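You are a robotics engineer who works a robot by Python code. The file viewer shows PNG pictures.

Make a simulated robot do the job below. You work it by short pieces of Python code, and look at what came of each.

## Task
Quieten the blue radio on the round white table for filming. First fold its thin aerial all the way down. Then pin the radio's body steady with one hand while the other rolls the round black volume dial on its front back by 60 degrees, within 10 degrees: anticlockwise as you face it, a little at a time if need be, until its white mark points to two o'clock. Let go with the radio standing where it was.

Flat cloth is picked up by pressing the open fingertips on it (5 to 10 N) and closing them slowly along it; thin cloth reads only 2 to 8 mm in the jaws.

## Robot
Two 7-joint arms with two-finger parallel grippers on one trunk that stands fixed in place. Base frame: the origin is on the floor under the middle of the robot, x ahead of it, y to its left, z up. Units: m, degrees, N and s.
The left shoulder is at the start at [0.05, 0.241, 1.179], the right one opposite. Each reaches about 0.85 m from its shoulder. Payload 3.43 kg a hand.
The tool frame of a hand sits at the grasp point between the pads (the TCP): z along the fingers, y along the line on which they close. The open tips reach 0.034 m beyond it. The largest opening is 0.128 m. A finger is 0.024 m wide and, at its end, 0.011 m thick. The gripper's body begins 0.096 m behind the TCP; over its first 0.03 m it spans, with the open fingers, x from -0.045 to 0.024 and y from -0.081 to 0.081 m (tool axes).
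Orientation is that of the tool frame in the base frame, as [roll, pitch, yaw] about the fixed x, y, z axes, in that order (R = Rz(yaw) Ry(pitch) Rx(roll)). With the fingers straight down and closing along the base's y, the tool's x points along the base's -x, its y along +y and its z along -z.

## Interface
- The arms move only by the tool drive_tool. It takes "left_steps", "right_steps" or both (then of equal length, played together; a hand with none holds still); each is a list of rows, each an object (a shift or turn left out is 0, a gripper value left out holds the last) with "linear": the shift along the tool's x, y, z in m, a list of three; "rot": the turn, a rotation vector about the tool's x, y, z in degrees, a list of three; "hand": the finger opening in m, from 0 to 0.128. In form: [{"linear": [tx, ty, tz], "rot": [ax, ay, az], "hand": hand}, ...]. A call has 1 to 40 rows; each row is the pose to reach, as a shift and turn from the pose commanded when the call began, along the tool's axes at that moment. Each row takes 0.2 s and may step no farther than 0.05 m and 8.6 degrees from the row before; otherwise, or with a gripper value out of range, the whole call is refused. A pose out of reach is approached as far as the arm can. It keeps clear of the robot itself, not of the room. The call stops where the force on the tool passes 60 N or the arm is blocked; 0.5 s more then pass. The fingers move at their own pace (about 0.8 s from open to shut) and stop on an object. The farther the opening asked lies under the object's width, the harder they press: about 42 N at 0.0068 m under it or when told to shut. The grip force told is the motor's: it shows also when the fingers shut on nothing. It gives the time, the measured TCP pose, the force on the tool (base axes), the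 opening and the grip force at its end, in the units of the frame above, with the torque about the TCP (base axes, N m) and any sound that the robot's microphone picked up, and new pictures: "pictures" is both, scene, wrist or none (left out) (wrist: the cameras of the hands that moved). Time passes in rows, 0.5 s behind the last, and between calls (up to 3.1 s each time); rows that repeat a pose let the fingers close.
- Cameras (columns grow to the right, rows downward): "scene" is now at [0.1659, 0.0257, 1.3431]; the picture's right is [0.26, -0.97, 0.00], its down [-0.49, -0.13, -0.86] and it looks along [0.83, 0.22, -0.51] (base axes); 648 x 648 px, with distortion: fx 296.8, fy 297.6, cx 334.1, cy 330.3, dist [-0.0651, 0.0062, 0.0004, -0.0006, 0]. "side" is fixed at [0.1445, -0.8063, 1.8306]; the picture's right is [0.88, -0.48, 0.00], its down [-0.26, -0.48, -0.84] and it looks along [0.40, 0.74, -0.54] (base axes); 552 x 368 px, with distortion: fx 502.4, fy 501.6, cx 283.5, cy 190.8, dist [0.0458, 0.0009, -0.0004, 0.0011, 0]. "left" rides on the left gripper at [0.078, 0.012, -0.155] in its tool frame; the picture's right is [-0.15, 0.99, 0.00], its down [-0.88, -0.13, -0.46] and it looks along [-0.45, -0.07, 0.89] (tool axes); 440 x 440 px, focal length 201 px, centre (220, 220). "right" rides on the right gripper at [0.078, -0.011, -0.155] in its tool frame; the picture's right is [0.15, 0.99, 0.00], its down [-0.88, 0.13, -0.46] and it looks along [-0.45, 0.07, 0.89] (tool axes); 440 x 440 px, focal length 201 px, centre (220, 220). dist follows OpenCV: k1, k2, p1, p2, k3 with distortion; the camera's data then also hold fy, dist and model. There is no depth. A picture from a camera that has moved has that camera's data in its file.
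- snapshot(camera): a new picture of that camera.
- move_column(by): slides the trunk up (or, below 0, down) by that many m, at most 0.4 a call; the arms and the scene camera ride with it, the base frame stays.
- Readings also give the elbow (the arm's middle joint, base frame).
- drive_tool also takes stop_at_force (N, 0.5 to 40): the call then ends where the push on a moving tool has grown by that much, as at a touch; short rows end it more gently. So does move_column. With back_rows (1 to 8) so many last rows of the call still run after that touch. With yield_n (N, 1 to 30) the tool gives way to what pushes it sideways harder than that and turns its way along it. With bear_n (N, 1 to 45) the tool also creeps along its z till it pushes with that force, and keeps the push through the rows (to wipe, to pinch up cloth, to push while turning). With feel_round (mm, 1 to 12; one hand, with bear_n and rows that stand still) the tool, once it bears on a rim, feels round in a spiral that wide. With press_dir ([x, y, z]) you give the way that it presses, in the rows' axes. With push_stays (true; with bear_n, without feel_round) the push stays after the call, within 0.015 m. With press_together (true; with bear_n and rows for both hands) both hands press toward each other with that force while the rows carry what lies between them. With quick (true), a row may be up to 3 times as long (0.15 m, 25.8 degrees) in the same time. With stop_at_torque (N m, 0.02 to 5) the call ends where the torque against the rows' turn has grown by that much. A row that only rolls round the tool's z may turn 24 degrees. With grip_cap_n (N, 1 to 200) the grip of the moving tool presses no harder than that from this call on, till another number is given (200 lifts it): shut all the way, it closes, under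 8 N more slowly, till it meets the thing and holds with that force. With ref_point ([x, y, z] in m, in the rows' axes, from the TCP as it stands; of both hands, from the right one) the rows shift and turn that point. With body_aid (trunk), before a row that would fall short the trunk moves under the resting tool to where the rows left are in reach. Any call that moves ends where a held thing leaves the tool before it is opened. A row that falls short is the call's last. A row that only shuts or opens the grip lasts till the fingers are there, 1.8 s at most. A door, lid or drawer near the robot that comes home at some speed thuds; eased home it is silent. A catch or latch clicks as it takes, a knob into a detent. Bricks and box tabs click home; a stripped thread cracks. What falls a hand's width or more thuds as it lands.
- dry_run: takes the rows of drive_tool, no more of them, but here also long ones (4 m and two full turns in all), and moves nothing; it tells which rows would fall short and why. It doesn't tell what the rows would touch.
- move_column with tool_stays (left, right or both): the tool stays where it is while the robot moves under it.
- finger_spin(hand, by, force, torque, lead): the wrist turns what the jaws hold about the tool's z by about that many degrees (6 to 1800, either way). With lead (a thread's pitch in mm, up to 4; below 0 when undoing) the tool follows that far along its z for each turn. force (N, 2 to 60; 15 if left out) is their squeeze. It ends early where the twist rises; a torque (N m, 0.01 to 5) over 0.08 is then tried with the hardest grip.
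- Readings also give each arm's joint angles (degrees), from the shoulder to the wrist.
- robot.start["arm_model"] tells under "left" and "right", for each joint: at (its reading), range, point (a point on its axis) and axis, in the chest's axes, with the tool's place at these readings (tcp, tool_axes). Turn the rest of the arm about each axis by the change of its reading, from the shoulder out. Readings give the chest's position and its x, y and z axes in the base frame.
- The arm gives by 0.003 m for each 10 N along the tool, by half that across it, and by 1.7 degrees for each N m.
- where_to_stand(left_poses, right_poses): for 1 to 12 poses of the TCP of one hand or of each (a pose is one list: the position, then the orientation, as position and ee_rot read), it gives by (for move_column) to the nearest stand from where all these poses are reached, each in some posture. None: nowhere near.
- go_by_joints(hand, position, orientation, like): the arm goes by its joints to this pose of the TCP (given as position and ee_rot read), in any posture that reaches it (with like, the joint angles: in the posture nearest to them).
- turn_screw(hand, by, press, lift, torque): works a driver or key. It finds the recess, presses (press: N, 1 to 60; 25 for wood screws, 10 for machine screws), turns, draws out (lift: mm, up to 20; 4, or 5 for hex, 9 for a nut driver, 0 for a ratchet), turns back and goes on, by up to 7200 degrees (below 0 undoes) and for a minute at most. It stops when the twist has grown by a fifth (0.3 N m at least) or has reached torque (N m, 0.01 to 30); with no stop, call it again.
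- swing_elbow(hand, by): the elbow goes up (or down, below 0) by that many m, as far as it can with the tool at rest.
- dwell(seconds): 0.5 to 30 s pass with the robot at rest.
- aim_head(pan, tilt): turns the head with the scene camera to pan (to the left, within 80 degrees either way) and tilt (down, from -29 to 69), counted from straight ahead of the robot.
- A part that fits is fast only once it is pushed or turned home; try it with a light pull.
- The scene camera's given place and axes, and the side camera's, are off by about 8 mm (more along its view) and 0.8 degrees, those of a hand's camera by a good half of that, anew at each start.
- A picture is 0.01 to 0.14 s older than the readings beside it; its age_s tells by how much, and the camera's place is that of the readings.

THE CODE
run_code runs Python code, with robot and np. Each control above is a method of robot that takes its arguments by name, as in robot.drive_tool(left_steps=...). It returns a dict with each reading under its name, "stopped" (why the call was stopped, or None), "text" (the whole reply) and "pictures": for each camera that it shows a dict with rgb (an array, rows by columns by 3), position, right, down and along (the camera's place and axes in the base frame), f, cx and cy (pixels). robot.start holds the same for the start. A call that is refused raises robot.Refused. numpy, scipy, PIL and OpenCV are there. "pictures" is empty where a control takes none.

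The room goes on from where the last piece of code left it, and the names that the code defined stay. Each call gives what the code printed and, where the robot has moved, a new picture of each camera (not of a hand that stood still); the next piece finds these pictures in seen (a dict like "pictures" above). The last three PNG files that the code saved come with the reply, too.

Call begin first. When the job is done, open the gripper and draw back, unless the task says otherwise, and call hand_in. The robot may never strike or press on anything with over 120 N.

Request:
begin()

```text
The code runs in /workdir/runs/start0.
clock: 0.0
left_position: [0.335, 0.1648, 1.3729]
left_ee_rot: [180.0, 0.0, -180.0]
left_wrist_force: [-0.2, 0.2, 0.6]
left_torque: [-0.02, -0.01, 0.03]
left_gripper_width: 0.1278
left_finger_force: 0.2
left_joint angles: [166.8, 19.8, -127.2, 70.4, -24.9, 115.2, -139.1]
left_elbow: [0.1274, 0.3313, 1.4662]
right_position: [0.3349, -0.164, 1.3605]
right_ee_rot: [180.0, 0.1, 179.9]
right_wrist_force: [0.1, 0.3, -0.1]
right_torque: [0.01, -0.01, 0.03]
right_gripper_width: 0.1283
right_finger_force: 0.0
right_joint angles: [162.4, 23.7, -118.6, 73.8, -29.8, 115.2, -133.0]
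right_elbow: [0.1459, -0.3507, 1.4521]
trunk travel left (down, up): [-0.35, 0.051]
chest position: [-0.0006, -0.0004, 1.1786]
chest axes: [[1.0, -0.0002, 0.0], [0.0002, 1.0, 0.0], [0.0, 0.0, 1.0]]
head pan, tilt: [15.0, 30.4]
at 0 s; pictures: scene, right, left, side
```

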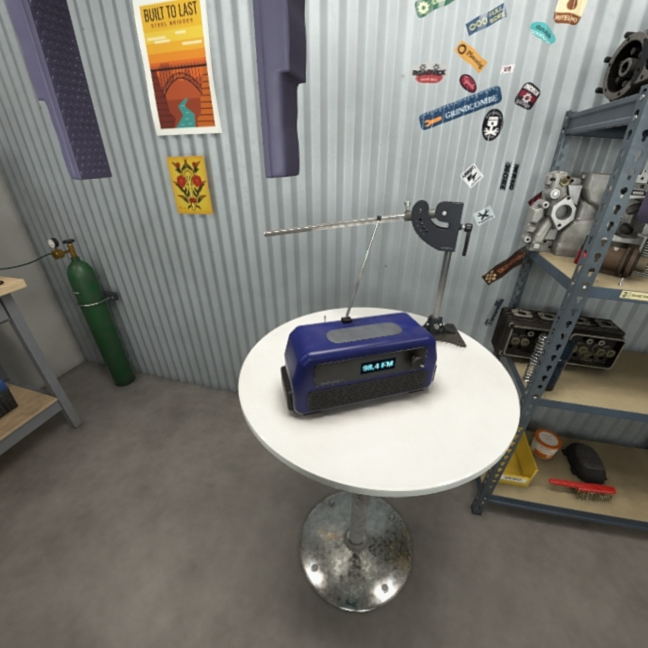

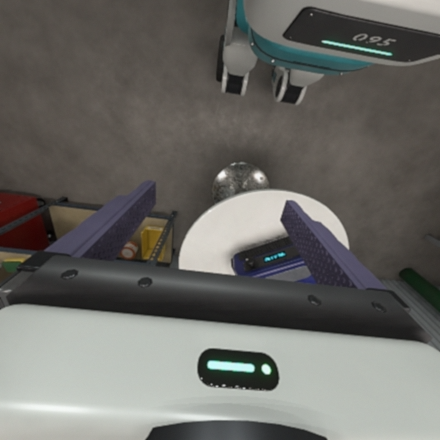

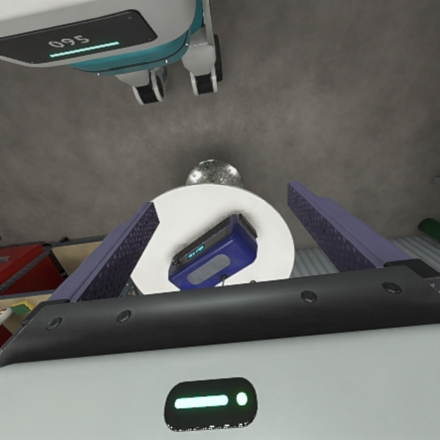

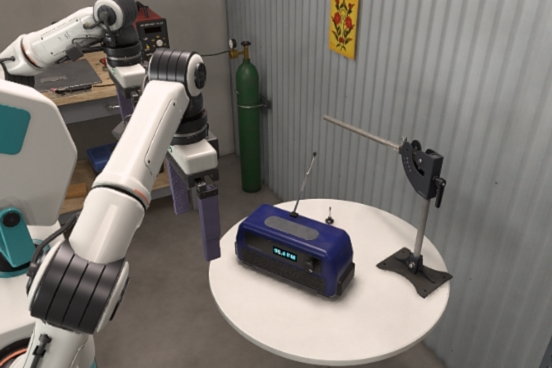

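```python
import json
from PIL import Image
s=robot.start
print(s.keys())
for k,v in s.items():
    if k not in('pictures','text'): print(k, v)
for k,p in s['pictures'].items():
    print(k,{a:b for a,b in p.items() if a!='rgb'})
def crop(p,box,sc,name):
    im=Image.fromarray(p['rgb'] if isinstance(p,dict) else p).crop(box)
    im=im.resize((int(im.width*sc),int(im.height*sc)),Image.BICUBIC); im.save(name)
crop(s['pictures']['scene'],(250,180,500,440),4,'a.png')
crop(s['pictures']['side'],(210,100,470,320),4,'b.png')
crop(s['pictures']['left'],(140,180,300,310),6,'c.png')
```

```text
dict_keys(['stopped', 'text', 'clock', 'left_position', 'left_ee_rot', 'left_wrist_force', 'left_torque', 'left_gripper_width', 'left_finger_force', 'left_joint angles', 'left_elbow', 'right_position', 'right_ee_rot', 'right_wrist_force', 'right_torque', 'right_gripper_width', 'right_finger_force', 'right_joint angles', 'right_elbow', 'trunk travel left (down, up)', 'chest position', 'chest axes', 'head pan, tilt', 'pictures', 'arm_model'])
stopped None
clock 0.0
left_position [0.335, 0.1648, 1.3729]
left_ee_rot [180.0, 0.0, -180.0]
left_wrist_force [-0.2, 0.2, 0.6]
left_torque [-0.02, -0.01, 0.03]
left_gripper_width 0.1278
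left_finger_force 0.2
left_joint angles [166.8, 19.8, -127.2, 70.4, -24.9, 115.2, -139.1]
left_elbow [0.1274, 0.3313, 1.4662]
right_position [0.3349, -0.164, 1.3605]
right_ee_rot [180.0, 0.1, 179.9]
right_wrist_force [0.1, 0.3, -0.1]
right_torque [0.01, -0.01, 0.03]
right_gripper_width 0.1283
right_finger_force 0.0
right_joint angles [162.4, 23.7, -118.6, 73.8, -29.8, 115.2, -133.0]
right_elbow [0.1459, -0.3507, 1.4521]
trunk travel left (down, up) [-0.35, 0.051]
chest position [-0.0006, -0.0004, 1.1786]
chest axes [[1.0, -0.0002, 0.0], [0.0002, 1.0, 0.0], [0.0, 0.0, 1.0]]
head pan, tilt [15.0, 30.4]
arm_model {'left': {'at': [166.84, 19.76, -127.18, 70.36, -24.86, 115.16, -139.1], 'range': [[-66.0, 170.0], [-23.0, 147.0], [-147.0, 147.0], [2.0, 144.0], [-164.0, 164.0], [-115.0, 115.0], [-172.0, 172.0]], 'point': [[0.05, 0.1768, 0.0], [0.05, 0.2412, 0.0], [0.0699, 0.2726, 0.0852], [0.1294, 0.331, 0.2866], [0.1948, 0.2855, 0.3438], [0.3343, 0.1646, 0.4306], [0.3343, 0.1646, 0.3756]], 'axis': [[0.0, -1.0, 0.0], [-0.9737, 0.0, 0.2277], [-0.2143, -0.3381, -0.9164], [0.7293, 0.5687, -0.3804], [-0.684, 0.5926, -0.4255], [0.6548, 0.7558, 0.0], [-0.0003, 0.0002, 1.0]], 'slides': [False, False, False, False, False, False, False], 'tcp': [0.3344, 0.1646, 0.1946], 'tool_axes': [[-1.0, 0.0001, -0.0003], [0.0001, 1.0, -0.0002], [0.0003, -0.0002, -1.0]]}, 'right': {'at': [162.43, 23.71, -118.61, 73.82, -29.79, 115.16, -133.03], 'range': [[-66.0, 170.0], [-23.0, 147.0], [-147.0, 147.0], [2.0, 144.0], [-164.0, 164.0], [-115.0, 115.0], [-172.0, 172.0]], 'point': [[0.05, -0.1767, 0.0], [0.05, -0.2411, 0.0], [0.0757, -0.2785, 0.0812], [0.1469, -0.3497, 0.2744], [0.2084, -0.2986, 0.3312], [0.3345, -0.1639, 0.4184], [0.3346, -0.1639, 0.3634]], 'axis': [[0.0, -1.0, 0.0], [0.9534, 0.0, -0.3018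], [0.2764, -0.4021, 0.8729], [-0.7788, 0.4385, 0.4486], [0.6178, 0.6599, 0.4276], [-0.7298, 0.6837, -0.0007], [0.0023, 0.0015, -1.0]], 'slides': [False, False, False, False, False, False, False], 'tcp': [0.335, -0.1636, 0.1824], 'tool_axes': [[-1.0, 0.0018, -0.0023], [0.0018, 1.0, 0.0015], [0.0023, 0.0015, -1.0]]}}
scene {'position': array([0.1659, 0.0257, 1.3431]), 'right': array([ 0.2582, -0.9661,  0.    ]), 'down': array([-0.4896, -0.1309, -0.8621]), 'along': array([ 0.8328,  0.2226, -0.5068]), 'f': 296.8, 'cx': 334.1, 'cy': 330.3, 'fy': 297.6, 'dist': array([-0.0651,  0.0062,  0.0004, -0.0006,  0.    ]), 'model': 'radial', 'age_s': 0.044}
right {'position': array([ 0.2569, -0.174 ,  1.5163]), 'right': array([-0.1451,  0.9894,  0.0014]), 'down': array([0.8799, 0.1284, 0.4575]), 'along': array([ 0.4524,  0.0675, -0.8893]), 'f': 200.6, 'cx': 220.0, 'cy': 220.0, 'age_s': 0.046}
left {'position': array([0.2568, 0.1753, 1.5301]), 'right': array([ 0.1473,  0.9891, -0.    ]), 'down': array([ 0.8801, -0.1311,  0.4564]), 'along': array([ 0.4514, -0.0672, -0.8898]), 'f': 200.6, 'cx': 220.0, 'cy': 220.0, 'age_s': 0.045}
side {'position': array([ 0.1445, -0.8063,  1.8306]), 'right': array([ 0.876 , -0.4823,  0.    ]), 'down': array([-0.262 , -0.4759, -0.8396]), 'along': array([ 0.4049,  0.7355, -0.5433]), 'f': 502.4, 'cx': 283.5, 'cy': 190.8, 'fy': 501.6, 'dist': array([ 0.0458,  0.0009, -0.0004,  0.0011,  0.    ]), 'model': 'radial', 'age_s': 0.013}
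at 0 s; pictures: a.png, b.png, c.png
```

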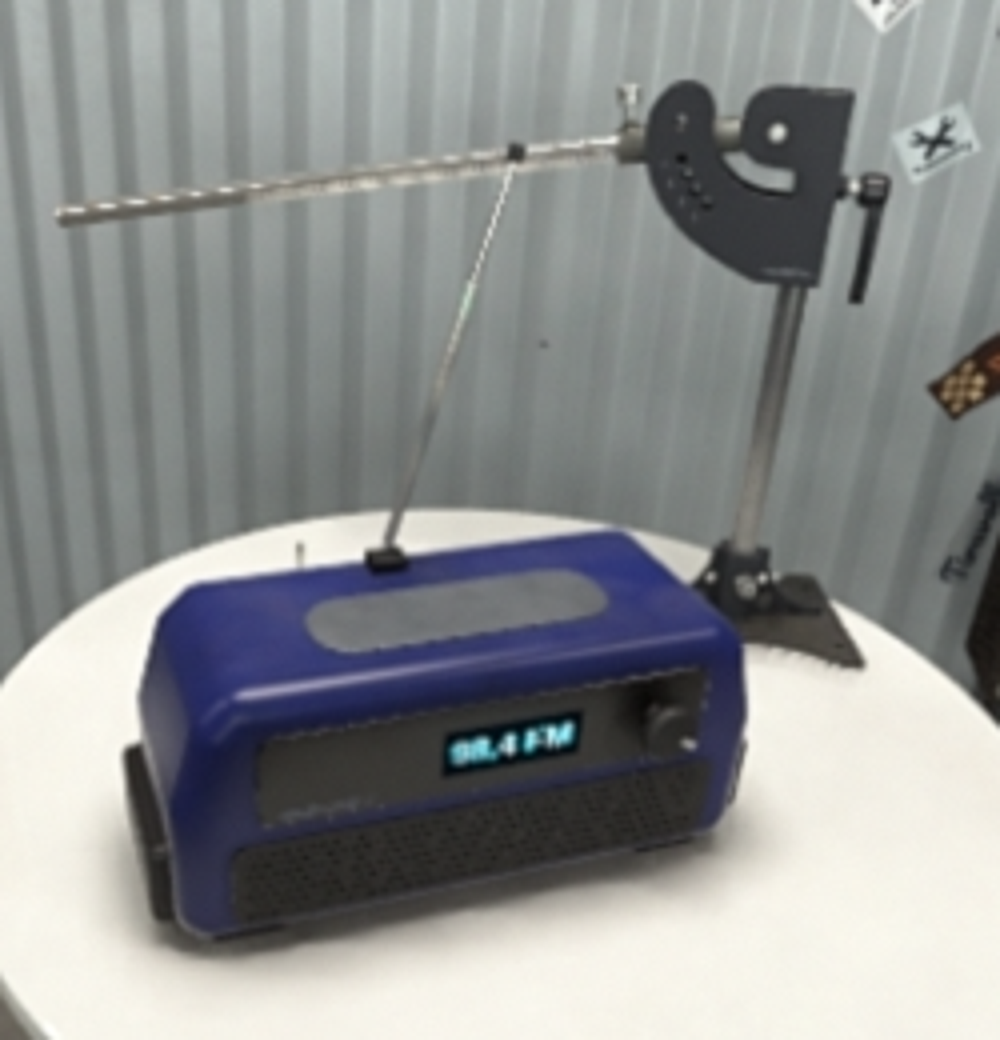

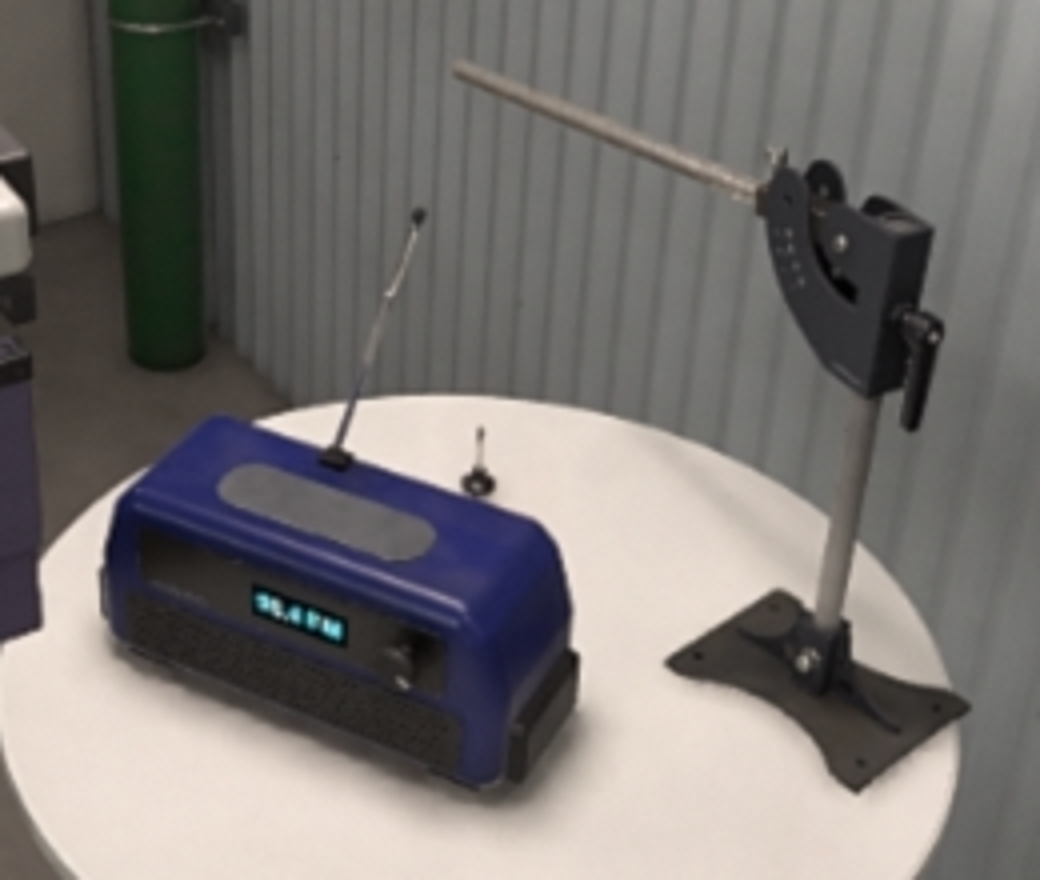

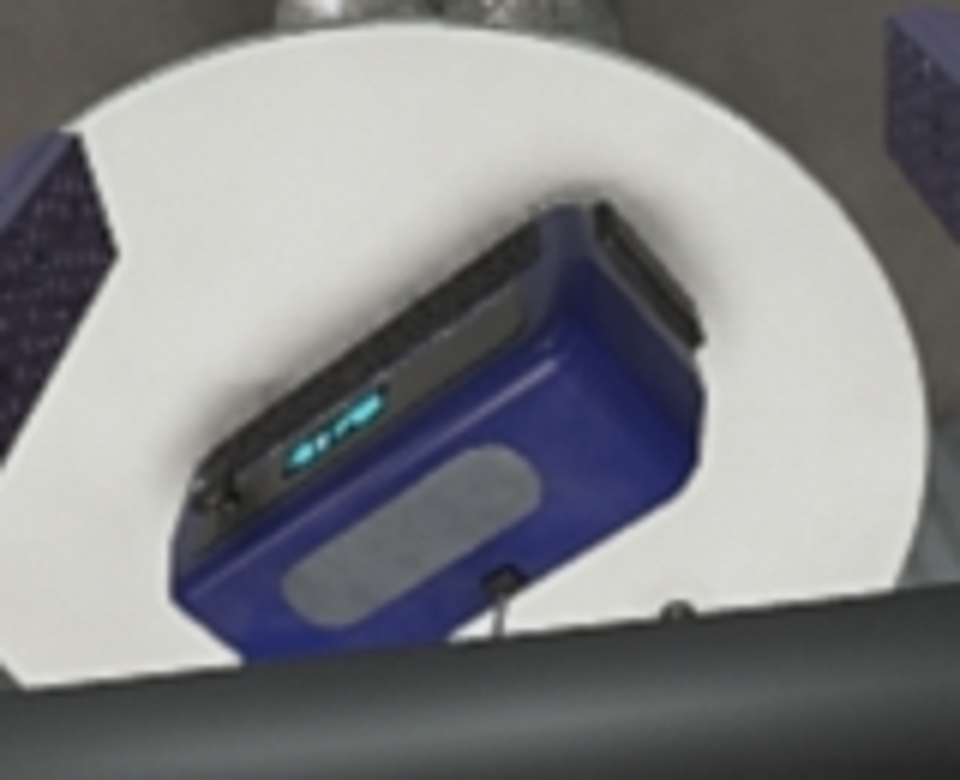

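```python
import cv2
from scipy.spatial.transform import Rotation as Rot
np.set_printoptions(precision=4,suppress=True)
def Kof(p): return np.array([[p['f'],0,p['cx']],[0,p.get('fy',p['f']),p['cy']],[0,0,1.]])
def Rc(p): return np.array([p['right'],p['down'],p['along']],float).T
def ray(p,uv):
    d=np.array(p.get('dist',np.zeros(5)),float)
    n=cv2.undistortPoints(np.array([[uv]],float),Kof(p),d)[0,0]
    v=Rc(p)@np.array([n[0],n[1],1.]); return np.array(p['position'],float),v/np.linalg.norm(v)
def proj(p,X):
    X=np.atleast_2d(np.array(X,float)); c=(X-np.array(p['position']))@Rc(p)
    d=np.array(p.get('dist',np.zeros(5)),float)
    return cv2.projectPoints(c,np.zeros(3),np.zeros(3),Kof(p),d)[0][:,0]
def tri(*obs):
    A=np.zeros((3,3));b=np.zeros(3);rs=[]
    for p,uv in obs:
        o,v=ray(p,uv);M=np.eye(3)-np.outer(v,v);A+=M;b+=M@o;rs.append((o,M))
    X=np.linalg.solve(A,b)
    return X,[round(float(np.linalg.norm(M@(X-o))),4) for o,M in rs]
def onz(p,uv,z):
    o,v=ray(p,uv);return o+v*(z-o[2])/v[2]
P0=s['pictures']
sc=lambda x,y:(P0['scene'],(250+x/4-.5,180+y/4-.5))
sd=lambda x,y:(P0['side'],(210+x/4-.5,100+y/4-.5))
lf=lambda x,y:(P0['left'],(140+x/6-.5,180+y/6-.5))
print('tip',tri(sc(515,152),sd(418,216)))
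print('base',tri(sc(387,558),sd(336,458)),tri(sc(387,558),sd(336,458),lf(503,580)))
print('knob',tri(sc(670,730),sd(395,665)))
print('mark',tri(sc(688,744),sd(403,682)))
print('rod end',tri(sc(60,216),sd(458,68)))
print('rod root',tri(sc(620,143),sd(760,198)))
print('pin tip',tri(sc(300,545),sd(480,430)))
print('disp L',tri(sc(444,737),sd(253,583),lf(387,385)))
print('disp R',tri(sc(582,712),sd(349,620)))
print('disp Lb',tri(sc(444,777),sd(250,612)))
print('disp Rb',tri(sc(580,752),sd(346,648)))
print('oval L',tri(sc(305,622),sd(219,481),lf(530,465)))
print('oval R',tri(sc(608,590),sd(433,545),lf(290,607)))
print('stand corner',tri(sc(863,665),sd(857,790)))
print('foot corner FL',tri(sc(205,935),sd(118,645)))
```

```text
tip (array([0.7226, 0.092 , 1.2495]), [0.0012, 0.0012])
base (array([0.6965, 0.1407, 1.0495]), [0.0018, 0.0018]) (array([0.6872, 0.1293, 1.0589]), [0.0099, 0.0024, 0.0082])
knob (array([ 0.6525, -0.0105,  1.0007]), [0.0005, 0.0005])
mark (array([ 0.6527, -0.02  ,  0.9941]), [0.0004, 0.0004])
rod end (array([0.9932, 0.4623, 1.1418]), [0.0038, 0.0038])
rod root (array([0.9586, 0.055 , 1.2185]), [0.0018, 0.0018])
pin tip (array([0.886 , 0.2456, 0.9462]), [0.0026, 0.0026])
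disp L (array([0.5958, 0.0826, 1.0186]), [0.0085, 0.0062, 0.0086])
disp R (array([0.6442, 0.032 , 1.0091]), [0.0008, 0.0008])
disp Lb (array([0.6047, 0.0911, 0.9881]), [0.0007, 0.0007])
disp Rb (array([0.6415, 0.0306, 0.9878]), [0.0004, 0.0004])
oval L (array([0.614 , 0.1512, 1.0577]), [0.0099, 0.0057, 0.0082])
oval R (array([0.6921, 0.0182, 1.0569]), [0.0108, 0.0035, 0.0095])
stand corner (array([ 0.918 , -0.1518,  0.8921]), [0.0009, 0.0009])
foot corner FL (array([0.5559, 0.198 , 0.9017]), [0.0025, 0.0025])
at 0 s; pictures: none, as the robot has not moved
```

```python
for uv in [(239,385),(250,430),(300,470),(400,490),(470,475),(520,400),(480,345),(360,307),(280,322)]:
    print(uv,onz(P0['scene'],uv,0.89))
st={}
def upd(r):
    for k,v in r.items():
        if k not in('pictures',): st[k]=v
    return r
upd(s)
def RR(e): return Rot.from_euler('xyz',e,degrees=True).as_matrix()
def EE(R): return Rot.from_matrix(R).as_euler('xyz',degrees=True)
def meas(h): return np.array(st[h+'_position'],float),RR(st[h+'_ee_rot'])
def show(r,hs=('left','right')):
    print('t',r.get('clock'),'stopped',r.get('stopped'),'chest',r.get('chest position'))
    for h in hs:
        print(h,r[h+'_position'],r[h+'_ee_rot'],'F',r[h+'_wrist_force'],'T',r[h+'_torque'],'w',r[h+'_gripper_width'],'ff',r[h+'_finger_force'],'q',r[h+'_joint angles'],'el',r[h+'_elbow'])
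r=upd(robot.aim_head(pan=7,tilt=28))
print(r['text'])
P1=r['pictures']['scene']
crop(P1,(190,190,450,450),4,'a.png')
```

```text
(239, 385) [0.6136 0.3727 0.89  ]
(250, 430) [0.5021 0.2838 0.89  ]
(300, 470) [0.4472 0.1604 0.89  ]
(400, 490) [ 0.454  -0.0061  0.89  ]
(470, 475) [ 0.5084 -0.1187  0.89  ]
(520, 400) [ 0.7246 -0.2489  0.89  ]
(480, 345) [ 0.9381 -0.1943  0.89  ]
(360, 307) [1.0879 0.1788 0.89  ]
(280, 322) [0.9162 0.4037 0.89  ]
clock: 1.1
left_position: [0.335, 0.1649, 1.3729]
left_ee_rot: [180.0, 0.0, -180.0]
left_wrist_force: [0.0, 0.3, -0.6]
left_torque: [-0.03, 0.0, 0.03]
left_gripper_width: 0.1278
left_finger_force: 0.0
left_joint angles: [166.8, 19.8, -127.2, 70.4, -24.9, 115.2, -139.1]
left_elbow: [0.1274, 0.3313, 1.4662]
right_position: [0.3349, -0.1639, 1.3605]
right_ee_rot: [180.0, 0.1, 179.9]
right_wrist_force: [0.3, 0.5, -0.4]
right_torque: [-0.03, 0.02, -0.01]
right_gripper_width: 0.1283
right_finger_force: 0.1
right_joint angles: [162.4, 23.7, -118.6, 73.8, -29.8, 115.2, -133.0]
right_elbow: [0.1459, -0.3507, 1.4521]
trunk travel left (down, up): [-0.35, 0.051]
chest position: [-0.0006, -0.0004, 1.1785]
chest axes: [[1.0, 0.0, 0.0], [0.0, 1.0, 0.0], [0.0, 0.0, 1.0]]
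head pan, tilt: [7.0, 27.9]
at 1 s; pictures: scene, side, a.png
```

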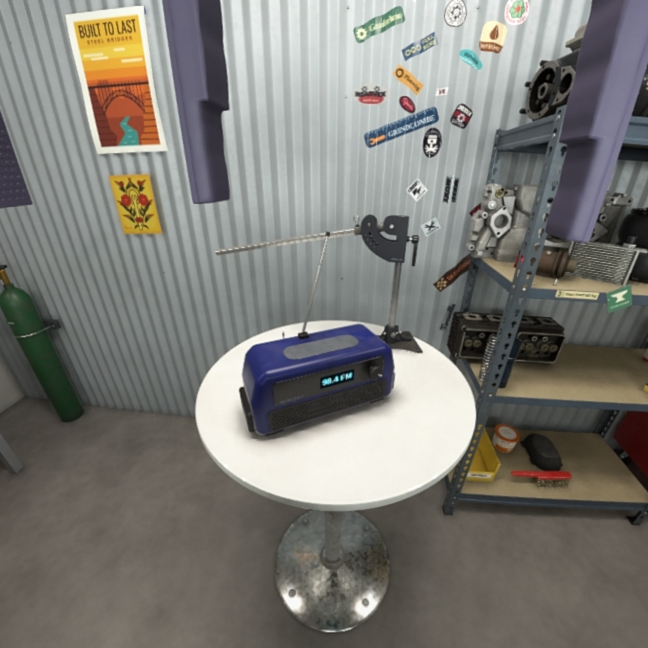

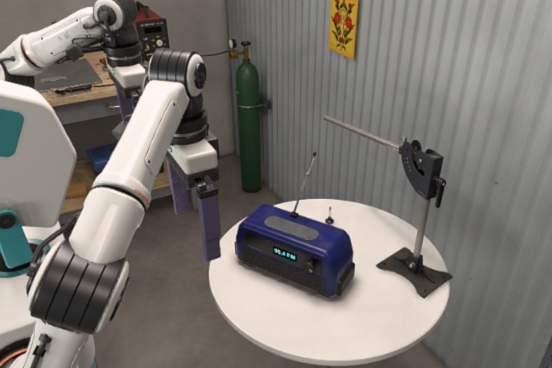

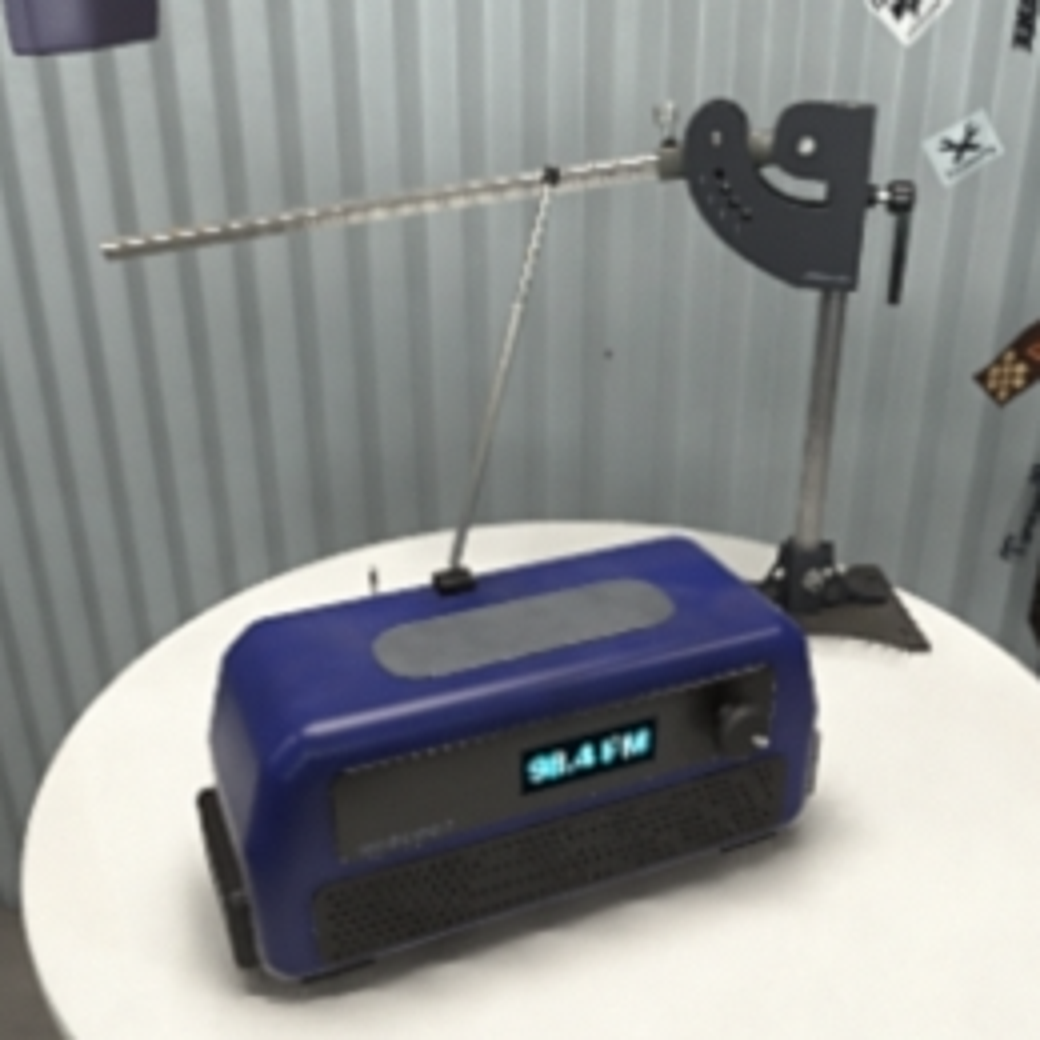

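```python
from scipy.optimize import least_squares
AM=s['arm_model']
def fk(h,q,chest=None):
    m=AM[h]; chest=np.array(st['chest position'] if chest is None else chest)
    R=np.eye(3);t=np.zeros(3);pts=[]
    for i in range(7):
        p=np.array(m['point'][i]);a=np.array(m['axis'][i]);a=a/np.linalg.norm(a)
        pts.append(R@p+t+chest)
        Ri=Rot.from_rotvec(a*np.radians(q[i]-m['at'][i])).as_matrix()
        t=R@(p-Ri@p)+t;R=R@Ri
    return R@np.array(m['tcp'])+t+chest, R@np.array(m['tool_axes']).T, np.array(pts)
def ik(h,p,R,q0,chest=None,w=0.0005):
    rg=np.array(AM[h]['range']);q0=np.clip(q0,rg[:,0]+1,rg[:,1]-1)
    def f(q):
        a,b,_=fk(h,q,chest)
        return np.r_[(a-p)*10,Rot.from_matrix(b@R.T).as_rotvec()*2,w*np.radians(q-q0)]
    o=least_squares(f,q0,bounds=(rg[:,0]+.5,rg[:,1]-.5))
    return o.x,np.linalg.norm(o.fun[:6])
Z=np.array([0,0,1.])
def frame(yaw,tilt,roll=0):
    # tool z at heading yaw, tilted down by tilt; camera (tool x) on top; roll about tool z (clockwise seen from behind)
    y,t=np.radians([yaw,tilt]); hd=np.array([np.cos(y),np.sin(y),0])
    z=hd*np.cos(t)-Z*np.sin(t); x=hd*np.sin(t)+Z*np.cos(t)
    return np.array([x,np.cross(z,x),z]).T@Rot.from_euler('z',roll,degrees=True).as_matrix()
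def sols(h,p,R,n=25,chest=None):
    rg=np.array(AM[h]['range']);out=[];rs=np.random.RandomState(0)
    for i in range(n):
        q,e=ik(h,p,R,rs.uniform(rg[:,0],rg[:,1]) if i else np.array(st[h+'_joint angles']),chest)
        if e<0.01: out.append((round(float(np.min(np.minimum(q-rg[:,0],rg[:,1]-q)))),q.round(0),fk(h,q,chest)[2][3].round(3)))
    return sorted(out,key=lambda a:-a[0])
print(fk('left',st['left_joint angles'])[:2])
for h,p,R in [('right',[0.55,-0.08,1.14],frame(30,15)),('right',[0.645,-0.015,1.0],frame(30,0)),('right',[0.71,0.09,1.19],frame(30,35)),('left',[0.61,0.16,1.05],frame(30,85)),('left',[0.61,0.16,1.05],frame(-30,60))]:
    print(h,p)
    for a in sols(h,np.array(p),R)[:8]: print('  ',a)
```

```text
(array([0.3339, 0.1647, 1.3727]), array([[-1.    , -0.0004, -0.001 ],
       [-0.0004,  1.    ,  0.0006],
       [ 0.001 ,  0.0006, -1.    ]]))
right [0.55, -0.08, 1.14]
   (17, array([ 129.,   45., -129.,  127.,   12.,  -38.,  -71.]), array([ 0.238, -0.448,  1.314]))
   (17, array([  68.,   49.,  -60.,  127.,   31.,  -55., -126.]), array([ 0.255, -0.462,  1.106]))
   (17, array([  69.,   49.,  -62.,  127.,   31.,  -54., -125.]), array([ 0.255, -0.464,  1.111]))
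   (17, array([  50.,   37.,  -39.,  127.,   31.,  -64., -144.]), array([ 0.255, -0.42 ,  1.028]))
   (15, array([  45.,   31.,  -32.,  127., -149.,   68.,   29.]), array([ 0.253, -0.394,  1.   ]))
   (15, array([  69.,   49.,  -62.,  127., -149.,   55.,   55.]), array([ 0.255, -0.464,  1.111]))
   (11, array([  37.,   15.,  -19.,  127., -153.,   77.,   12.]), array([ 0.245, -0.318,  0.949]))
   (10, array([  97.,   53.,  -93.,  127., -154.,   46.,   76.]), array([ 0.251, -0.477,  1.202]))
right [0.645, -0.015, 1.0]
   (49, array([ 60.,  32., -82.,  95., -36., -33., -78.]), array([ 0.287, -0.388,  1.043]))
   (49, array([  46.,   28.,  -63.,   95.,  -29.,  -26., -100.]), array([ 0.258, -0.372,  0.989]))
   (49, array([ 68.,  32., -93.,  95., -38., -37., -68.]), array([ 0.302, -0.389,  1.074]))
   (46, array([  38.,   23.,  -51.,   94.,  -18.,  -22., -121.]), array([ 0.237, -0.35 ,  0.956]))
   (33, array([  33.,   19.,  -43.,   94.,   -7.,  -21., -139.]), array([ 0.222, -0.329,  0.935]))
   (22, array([  77.,   31., -106.,   95.,  142.,   42.,  122.]), array([ 0.317, -0.384,  1.111]))
   (19, array([  93.,   24., -128.,   95.,  -36.,  -52.,  -40.]), array([ 0.34 , -0.351,  1.181]))
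   (16, array([  19.,   -6.,  -14.,   95., -148.,   29.,  -30.]), array([ 0.169, -0.205,  0.894]))
right [0.71, 0.09, 1.19]
   (22, array([ 117.,   -1., -112.,   52.,  -79.,   39.,   29.]), array([ 0.329, -0.218,  1.312]))
   (22, array([  96.,   -1.,  -67.,   52., -120.,   60.,   24.]), array([ 0.356, -0.218,  1.219]))
   (21, array([  94.,   -2.,  -62.,   52., -125.,   62.,   23.]), array([ 0.357, -0.213,  1.209]))
   (18, array([ 123.,   -5., -127.,   52.,  -60.,   32.,   24.]), array([ 0.313, -0.201,  1.337]))
   (14, array([  92.,   -3.,  -59.,   52.,   52.,  -64., -158.]), array([ 0.357, -0.209,  1.202]))
   (13, array([  91.,   -4.,  -56.,   52.,   50.,  -65., -159.]), array([ 0.357, -0.205,  1.196]))
   (10, array([  89.,   -5.,  -50.,   52.,   45.,  -67., -162.]), array([ 0.357, -0.197,  1.185]))
   (1, array([ 130.,  -12., -146.,   52.,  -26.,   25.,    9.]), array([ 0.291, -0.168,  1.359]))
left [0.61, 0.16, 1.05]
   (28, array([ 111.,   15., -113.,   54.,  -68.,   87.,   65.]), array([0.335, 0.306, 1.281]))
   (8, array([  91.,   16.,  -68.,   54., -108.,  107.,   66.]), array([0.353, 0.306, 1.192]))
   (1, array([  84.,   11.,  -50.,   55.,   55., -114., -118.]), array([0.356, 0.287, 1.159]))
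   (1, array([  84.,   11.,  -50.,   55.,   55., -114., -118.]), array([0.356, 0.287, 1.159]))
   (1, array([  84.,   11.,  -50.,   55.,   55., -114., -118.]), array([0.356, 0.287, 1.159]))
left [0.61, 0.16, 1.05]
   (44, array([ 108.,   40., -103.,   88.,  -86.,   61.,   19.]), array([0.288, 0.425, 1.253]))
   (39, array([ 112.,   39., -108.,   88.,  -83.,   58.,   19.]), array([0.286, 0.422, 1.266]))
   (29, array([  77.,   35.,  -57.,   88., -111.,   86.,   16.]), array([0.308, 0.407, 1.131]))
   (29, array([  78.,   36.,  -58.,   88., -110.,   86.,   16.]), array([0.307, 0.408, 1.134]))
   (25, array([  74.,   33.,  -51.,   88., -115.,   90.,   14.]), array([0.31 , 0.397, 1.115]))
   (21, array([ 123.,   34., -126.,   88.,  -70.,   48.,   16.]), array([0.277, 0.403, 1.314]))
   (17, array([  66.,   26.,  -37.,   88., -124.,   98.,    9.]), array([0.315, 0.368, 1.079]))
   (9, array([  81.,   37.,  -63.,   88.,   73.,  -83., -163.]), array([0.306, 0.414, 1.147]))
at 1 s; pictures: none, as the robot has not moved
```

```python
cmd={}
for h in('left','right'): cmd[h]=meas(h)
def goj(h,p,R,like):
    q,e=ik(h,np.array(p),R,np.array(like,float))
    print('ik',q.round(0),e)
    r=upd(robot.go_by_joints(hand=h,position=[float(x) for x in p],orientation=[float(x) for x in EE(R)],like=[float(x) for x in q]))
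    cmd[h]=(np.array(p,float),R); show(r,(h,)); return r
def rows_for(h,poses,hand=None,start=None):
    p0,R0=start or cmd[h];out=[]
    for p,R in poses:
        d={'linear':[float(x) for x in R0.T@(p-p0)],'rot':[float(x) for x in Rot.from_matrix(R0.T@R).as_rotvec(degrees=True)]}
        if hand is not None:d['hand']=float(hand)
        out.append(d)
    return out
def line(a,b,ds=0.02,da=5):
    rv=Rot.from_matrix(a[1].T@b[1]).as_rotvec()
    n=int(max(1,np.ceil(np.linalg.norm(b[0]-a[0])/ds),np.ceil(np.degrees(np.linalg.norm(rv))/da)))
    return [(a[0]+(b[0]-a[0])*i/n,a[1]@Rot.from_rotvec(rv*i/n).as_matrix()) for i in range(1,n+1)]
def play(h,poses,hand=None,hold=0,quiet=False,**kw):
    poses=list(poses)+[poses[-1]]*hold
    r=upd(robot.drive_tool(**{h+'_steps':rows_for(h,poses,hand)},**kw))
    if r['stopped'] or 'bear_n' in kw or 'yield_n' in kw: cmd[h]=meas(h)
    else: cmd[h]=poses[-1]
    if not quiet: show(r,(h,))
    e=np.linalg.norm(meas(h)[0]-cmd[h][0])
    if e>0.003: print('!! off by',meas(h)[0]-cmd[h][0]); print(r['text'])
    return r
def mv(h,p=None,R=None,hand=None,ds=0.02,da=5,**kw):
    b=(cmd[h][0] if p is None else np.array(p,float),cmd[h][1] if R is None else R)
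    return play(h,line(cmd[h],b,ds,da),hand,**kw)
def snap(c):
    r=robot.snapshot(camera=c); return r['pictures'][c]
r=goj('right',[0.52,-0.10,1.2],frame(30,20),[100,45,-100,120,10,-40,-80])
print(r['text'])
```

```text
ik [ 122.   56. -103.  129.   51.  -45. -111.] 3.931637179395335e-07
t 5.3 stopped None chest [-0.0006, -0.0004, 1.1785]
right [0.5194, -0.0999, 1.1989] [-179.9, -69.9, 29.9] F [-0.4, -0.3, 0.0] T [-0.01, 0.01, 0.01] w 0.1283 ff 0.0 q [121.0, 56.4, -102.1, 129.3, 51.3, -45.0, -111.9] el [0.214, -0.4861, 1.2727]
clock: 5.3
left_position: [0.335, 0.1649, 1.3729]
left_ee_rot: [180.0, 0.0, -180.0]
left_wrist_force: [-0.5, 0.3, -0.1]
left_torque: [0.03, 0.0, -0.02]
left_gripper_width: 0.1278
left_finger_force: 0.0
left_joint angles: [166.8, 19.8, -127.2, 70.3, -24.9, 115.2, -139.1]
left_elbow: [0.1285, 0.3317, 1.465]
right_position: [0.5194, -0.0999, 1.1989]
right_ee_rot: [-179.9, -69.9, 29.9]
right_wrist_force: [-0.4, -0.3, 0.0]
right_torque: [-0.01, 0.01, 0.01]
right_gripper_width: 0.1283
right_finger_force: 0.0
right_joint angles: [121.0, 56.4, -102.1, 129.3, 51.3, -45.0, -111.9]
right_elbow: [0.214, -0.4861, 1.2727]
trunk travel left (down, up): [-0.35, 0.051]
chest position: [-0.0006, -0.0004, 1.1785]
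chest axes: [[1.0, 0.0, 0.0], [0.0, 1.0, -0.0001], [0.0, 0.0001, 1.0]]
head pan, tilt: [7.0, 27.9]
at 5 s; pictures: scene, right, side
```

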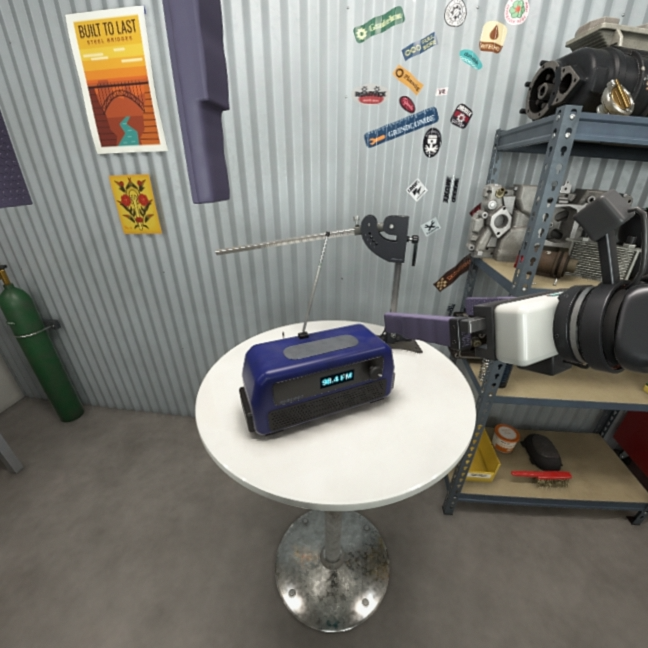

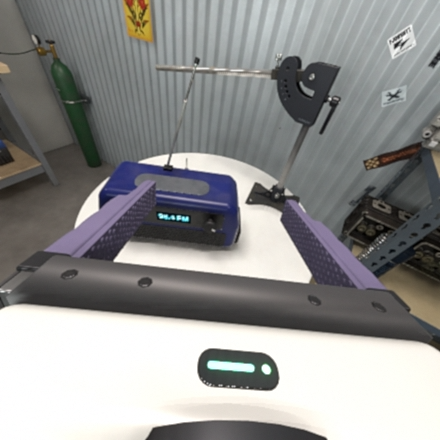

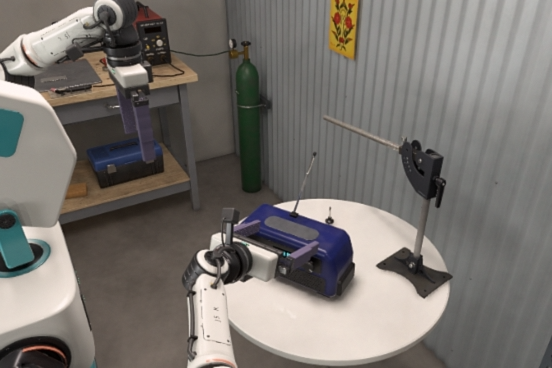

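```python
V={}
V['r1']=seen['right'];V['s1']=seen['scene']
mv('right',[0.56,0.05,1.16],frame(30,15),hold=2)
V['r2']=snap('right')
mv('right',[0.64,0.10,1.125],frame(30,15),hold=2)
V['r3']=snap('right')
crop(V['r2'],(110,40,350,280),4,'a.png')
crop(V['r3'],(160,140,280,280),7,'b.png')
```

```text
t 7.7 stopped None chest [-0.0007, -0.0005, 1.1785]
right [0.5599, 0.0498, 1.1592] [-179.3, -74.8, 29.1] F [-0.6, -0.3, 0.1] T [-0.01, -0.03, -0.01] w 0.1283 ff 0.1 q [106.0, 26.2, -98.5, 115.0, 26.0, -56.5, -91.2] el [0.3276, -0.3619, 1.2556]
t 9.3 stopped None chest [-0.0007, -0.0005, 1.1785]
right [0.6401, 0.1005, 1.1253] [-179.4, -74.8, 29.3] F [-0.4, 0.2, 0.2] T [-0.01, 0.02, -0.01] w 0.1283 ff 0.1 q [99.5, 14.1, -100.3, 91.7, 22.4, -45.7, -93.3] el [0.3538, -0.2978, 1.225]
at 9 s; pictures: scene, right, side, a.png, b.png
```

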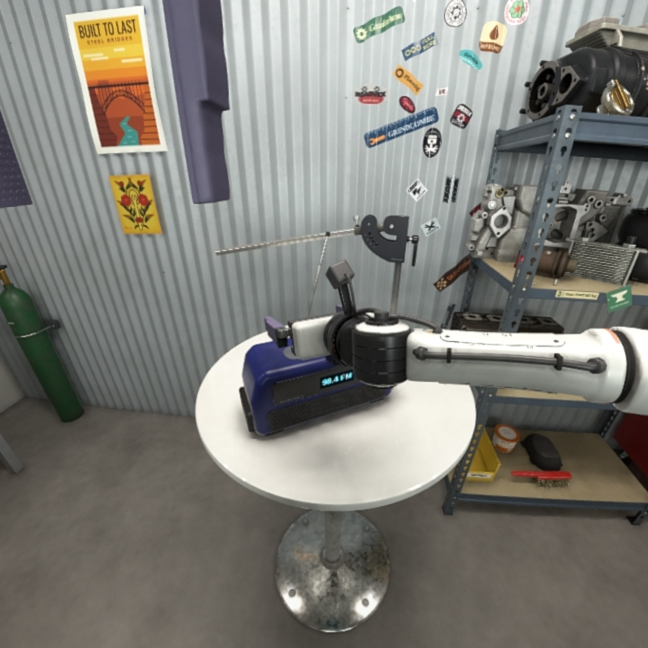

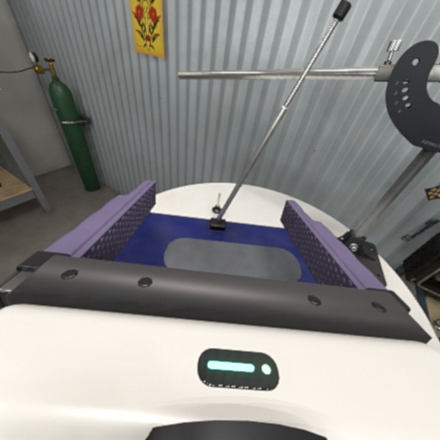

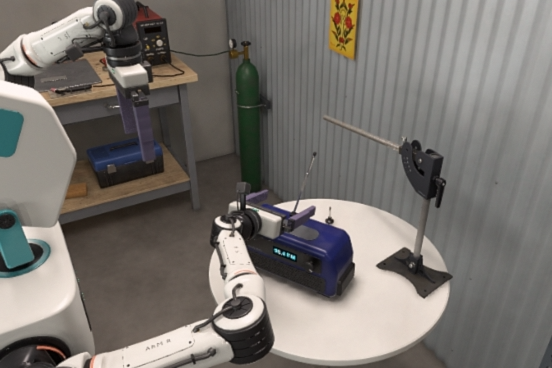

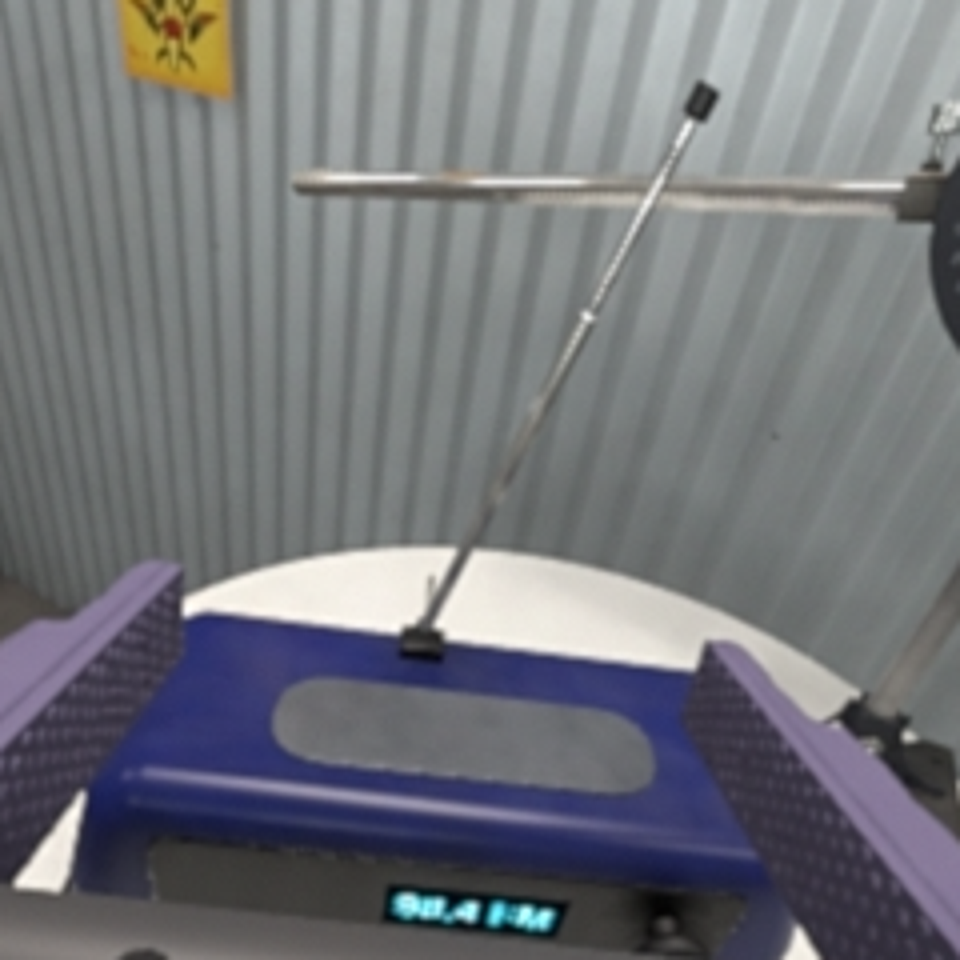

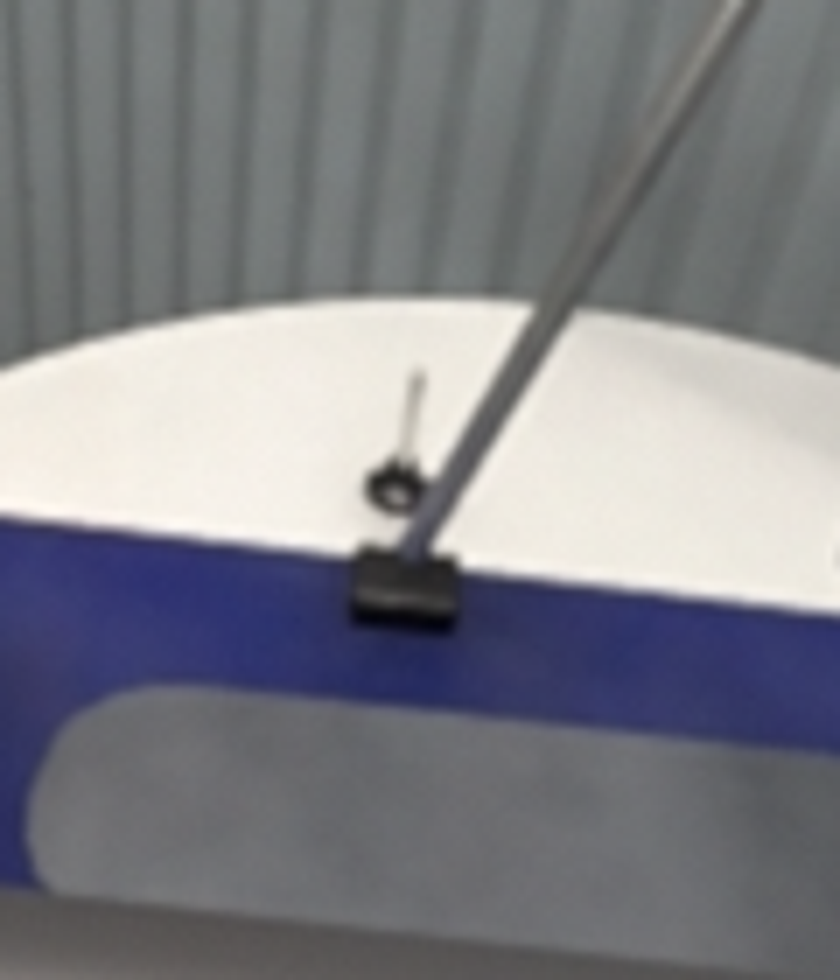

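```python
mv('right',[0.70,0.02,1.125],frame(65,15),hold=2)
V['r4']=snap('right')
print(proj(V['r4'],[[0.6965, 0.1407, 1.0495],[0.7226, 0.092 , 1.2495]]))
crop(V['r4'],(150,140,270,260),8,'a.png')
crop(V['r4'],(100,0,400,300),3,'b.png')
```

```text
t 11.7 stopped None chest [-0.0005, -0.0004, 1.1785]
right [0.7013, 0.019, 1.1258] [-179.6, -75.2, 64.6] F [-0.3, 0.2, 0.1] T [0.03, 0.02, -0.01] w 0.1283 ff 0.0 q [107.8, 16.3, -129.1, 56.0, 31.6, 35.0, -97.2] el [0.3399, -0.3128, 1.259]
[[178.9765 204.4718]
 [231.5691  26.349 ]]
at 12 s; pictures: scene, right, side, a.png, b.png
```

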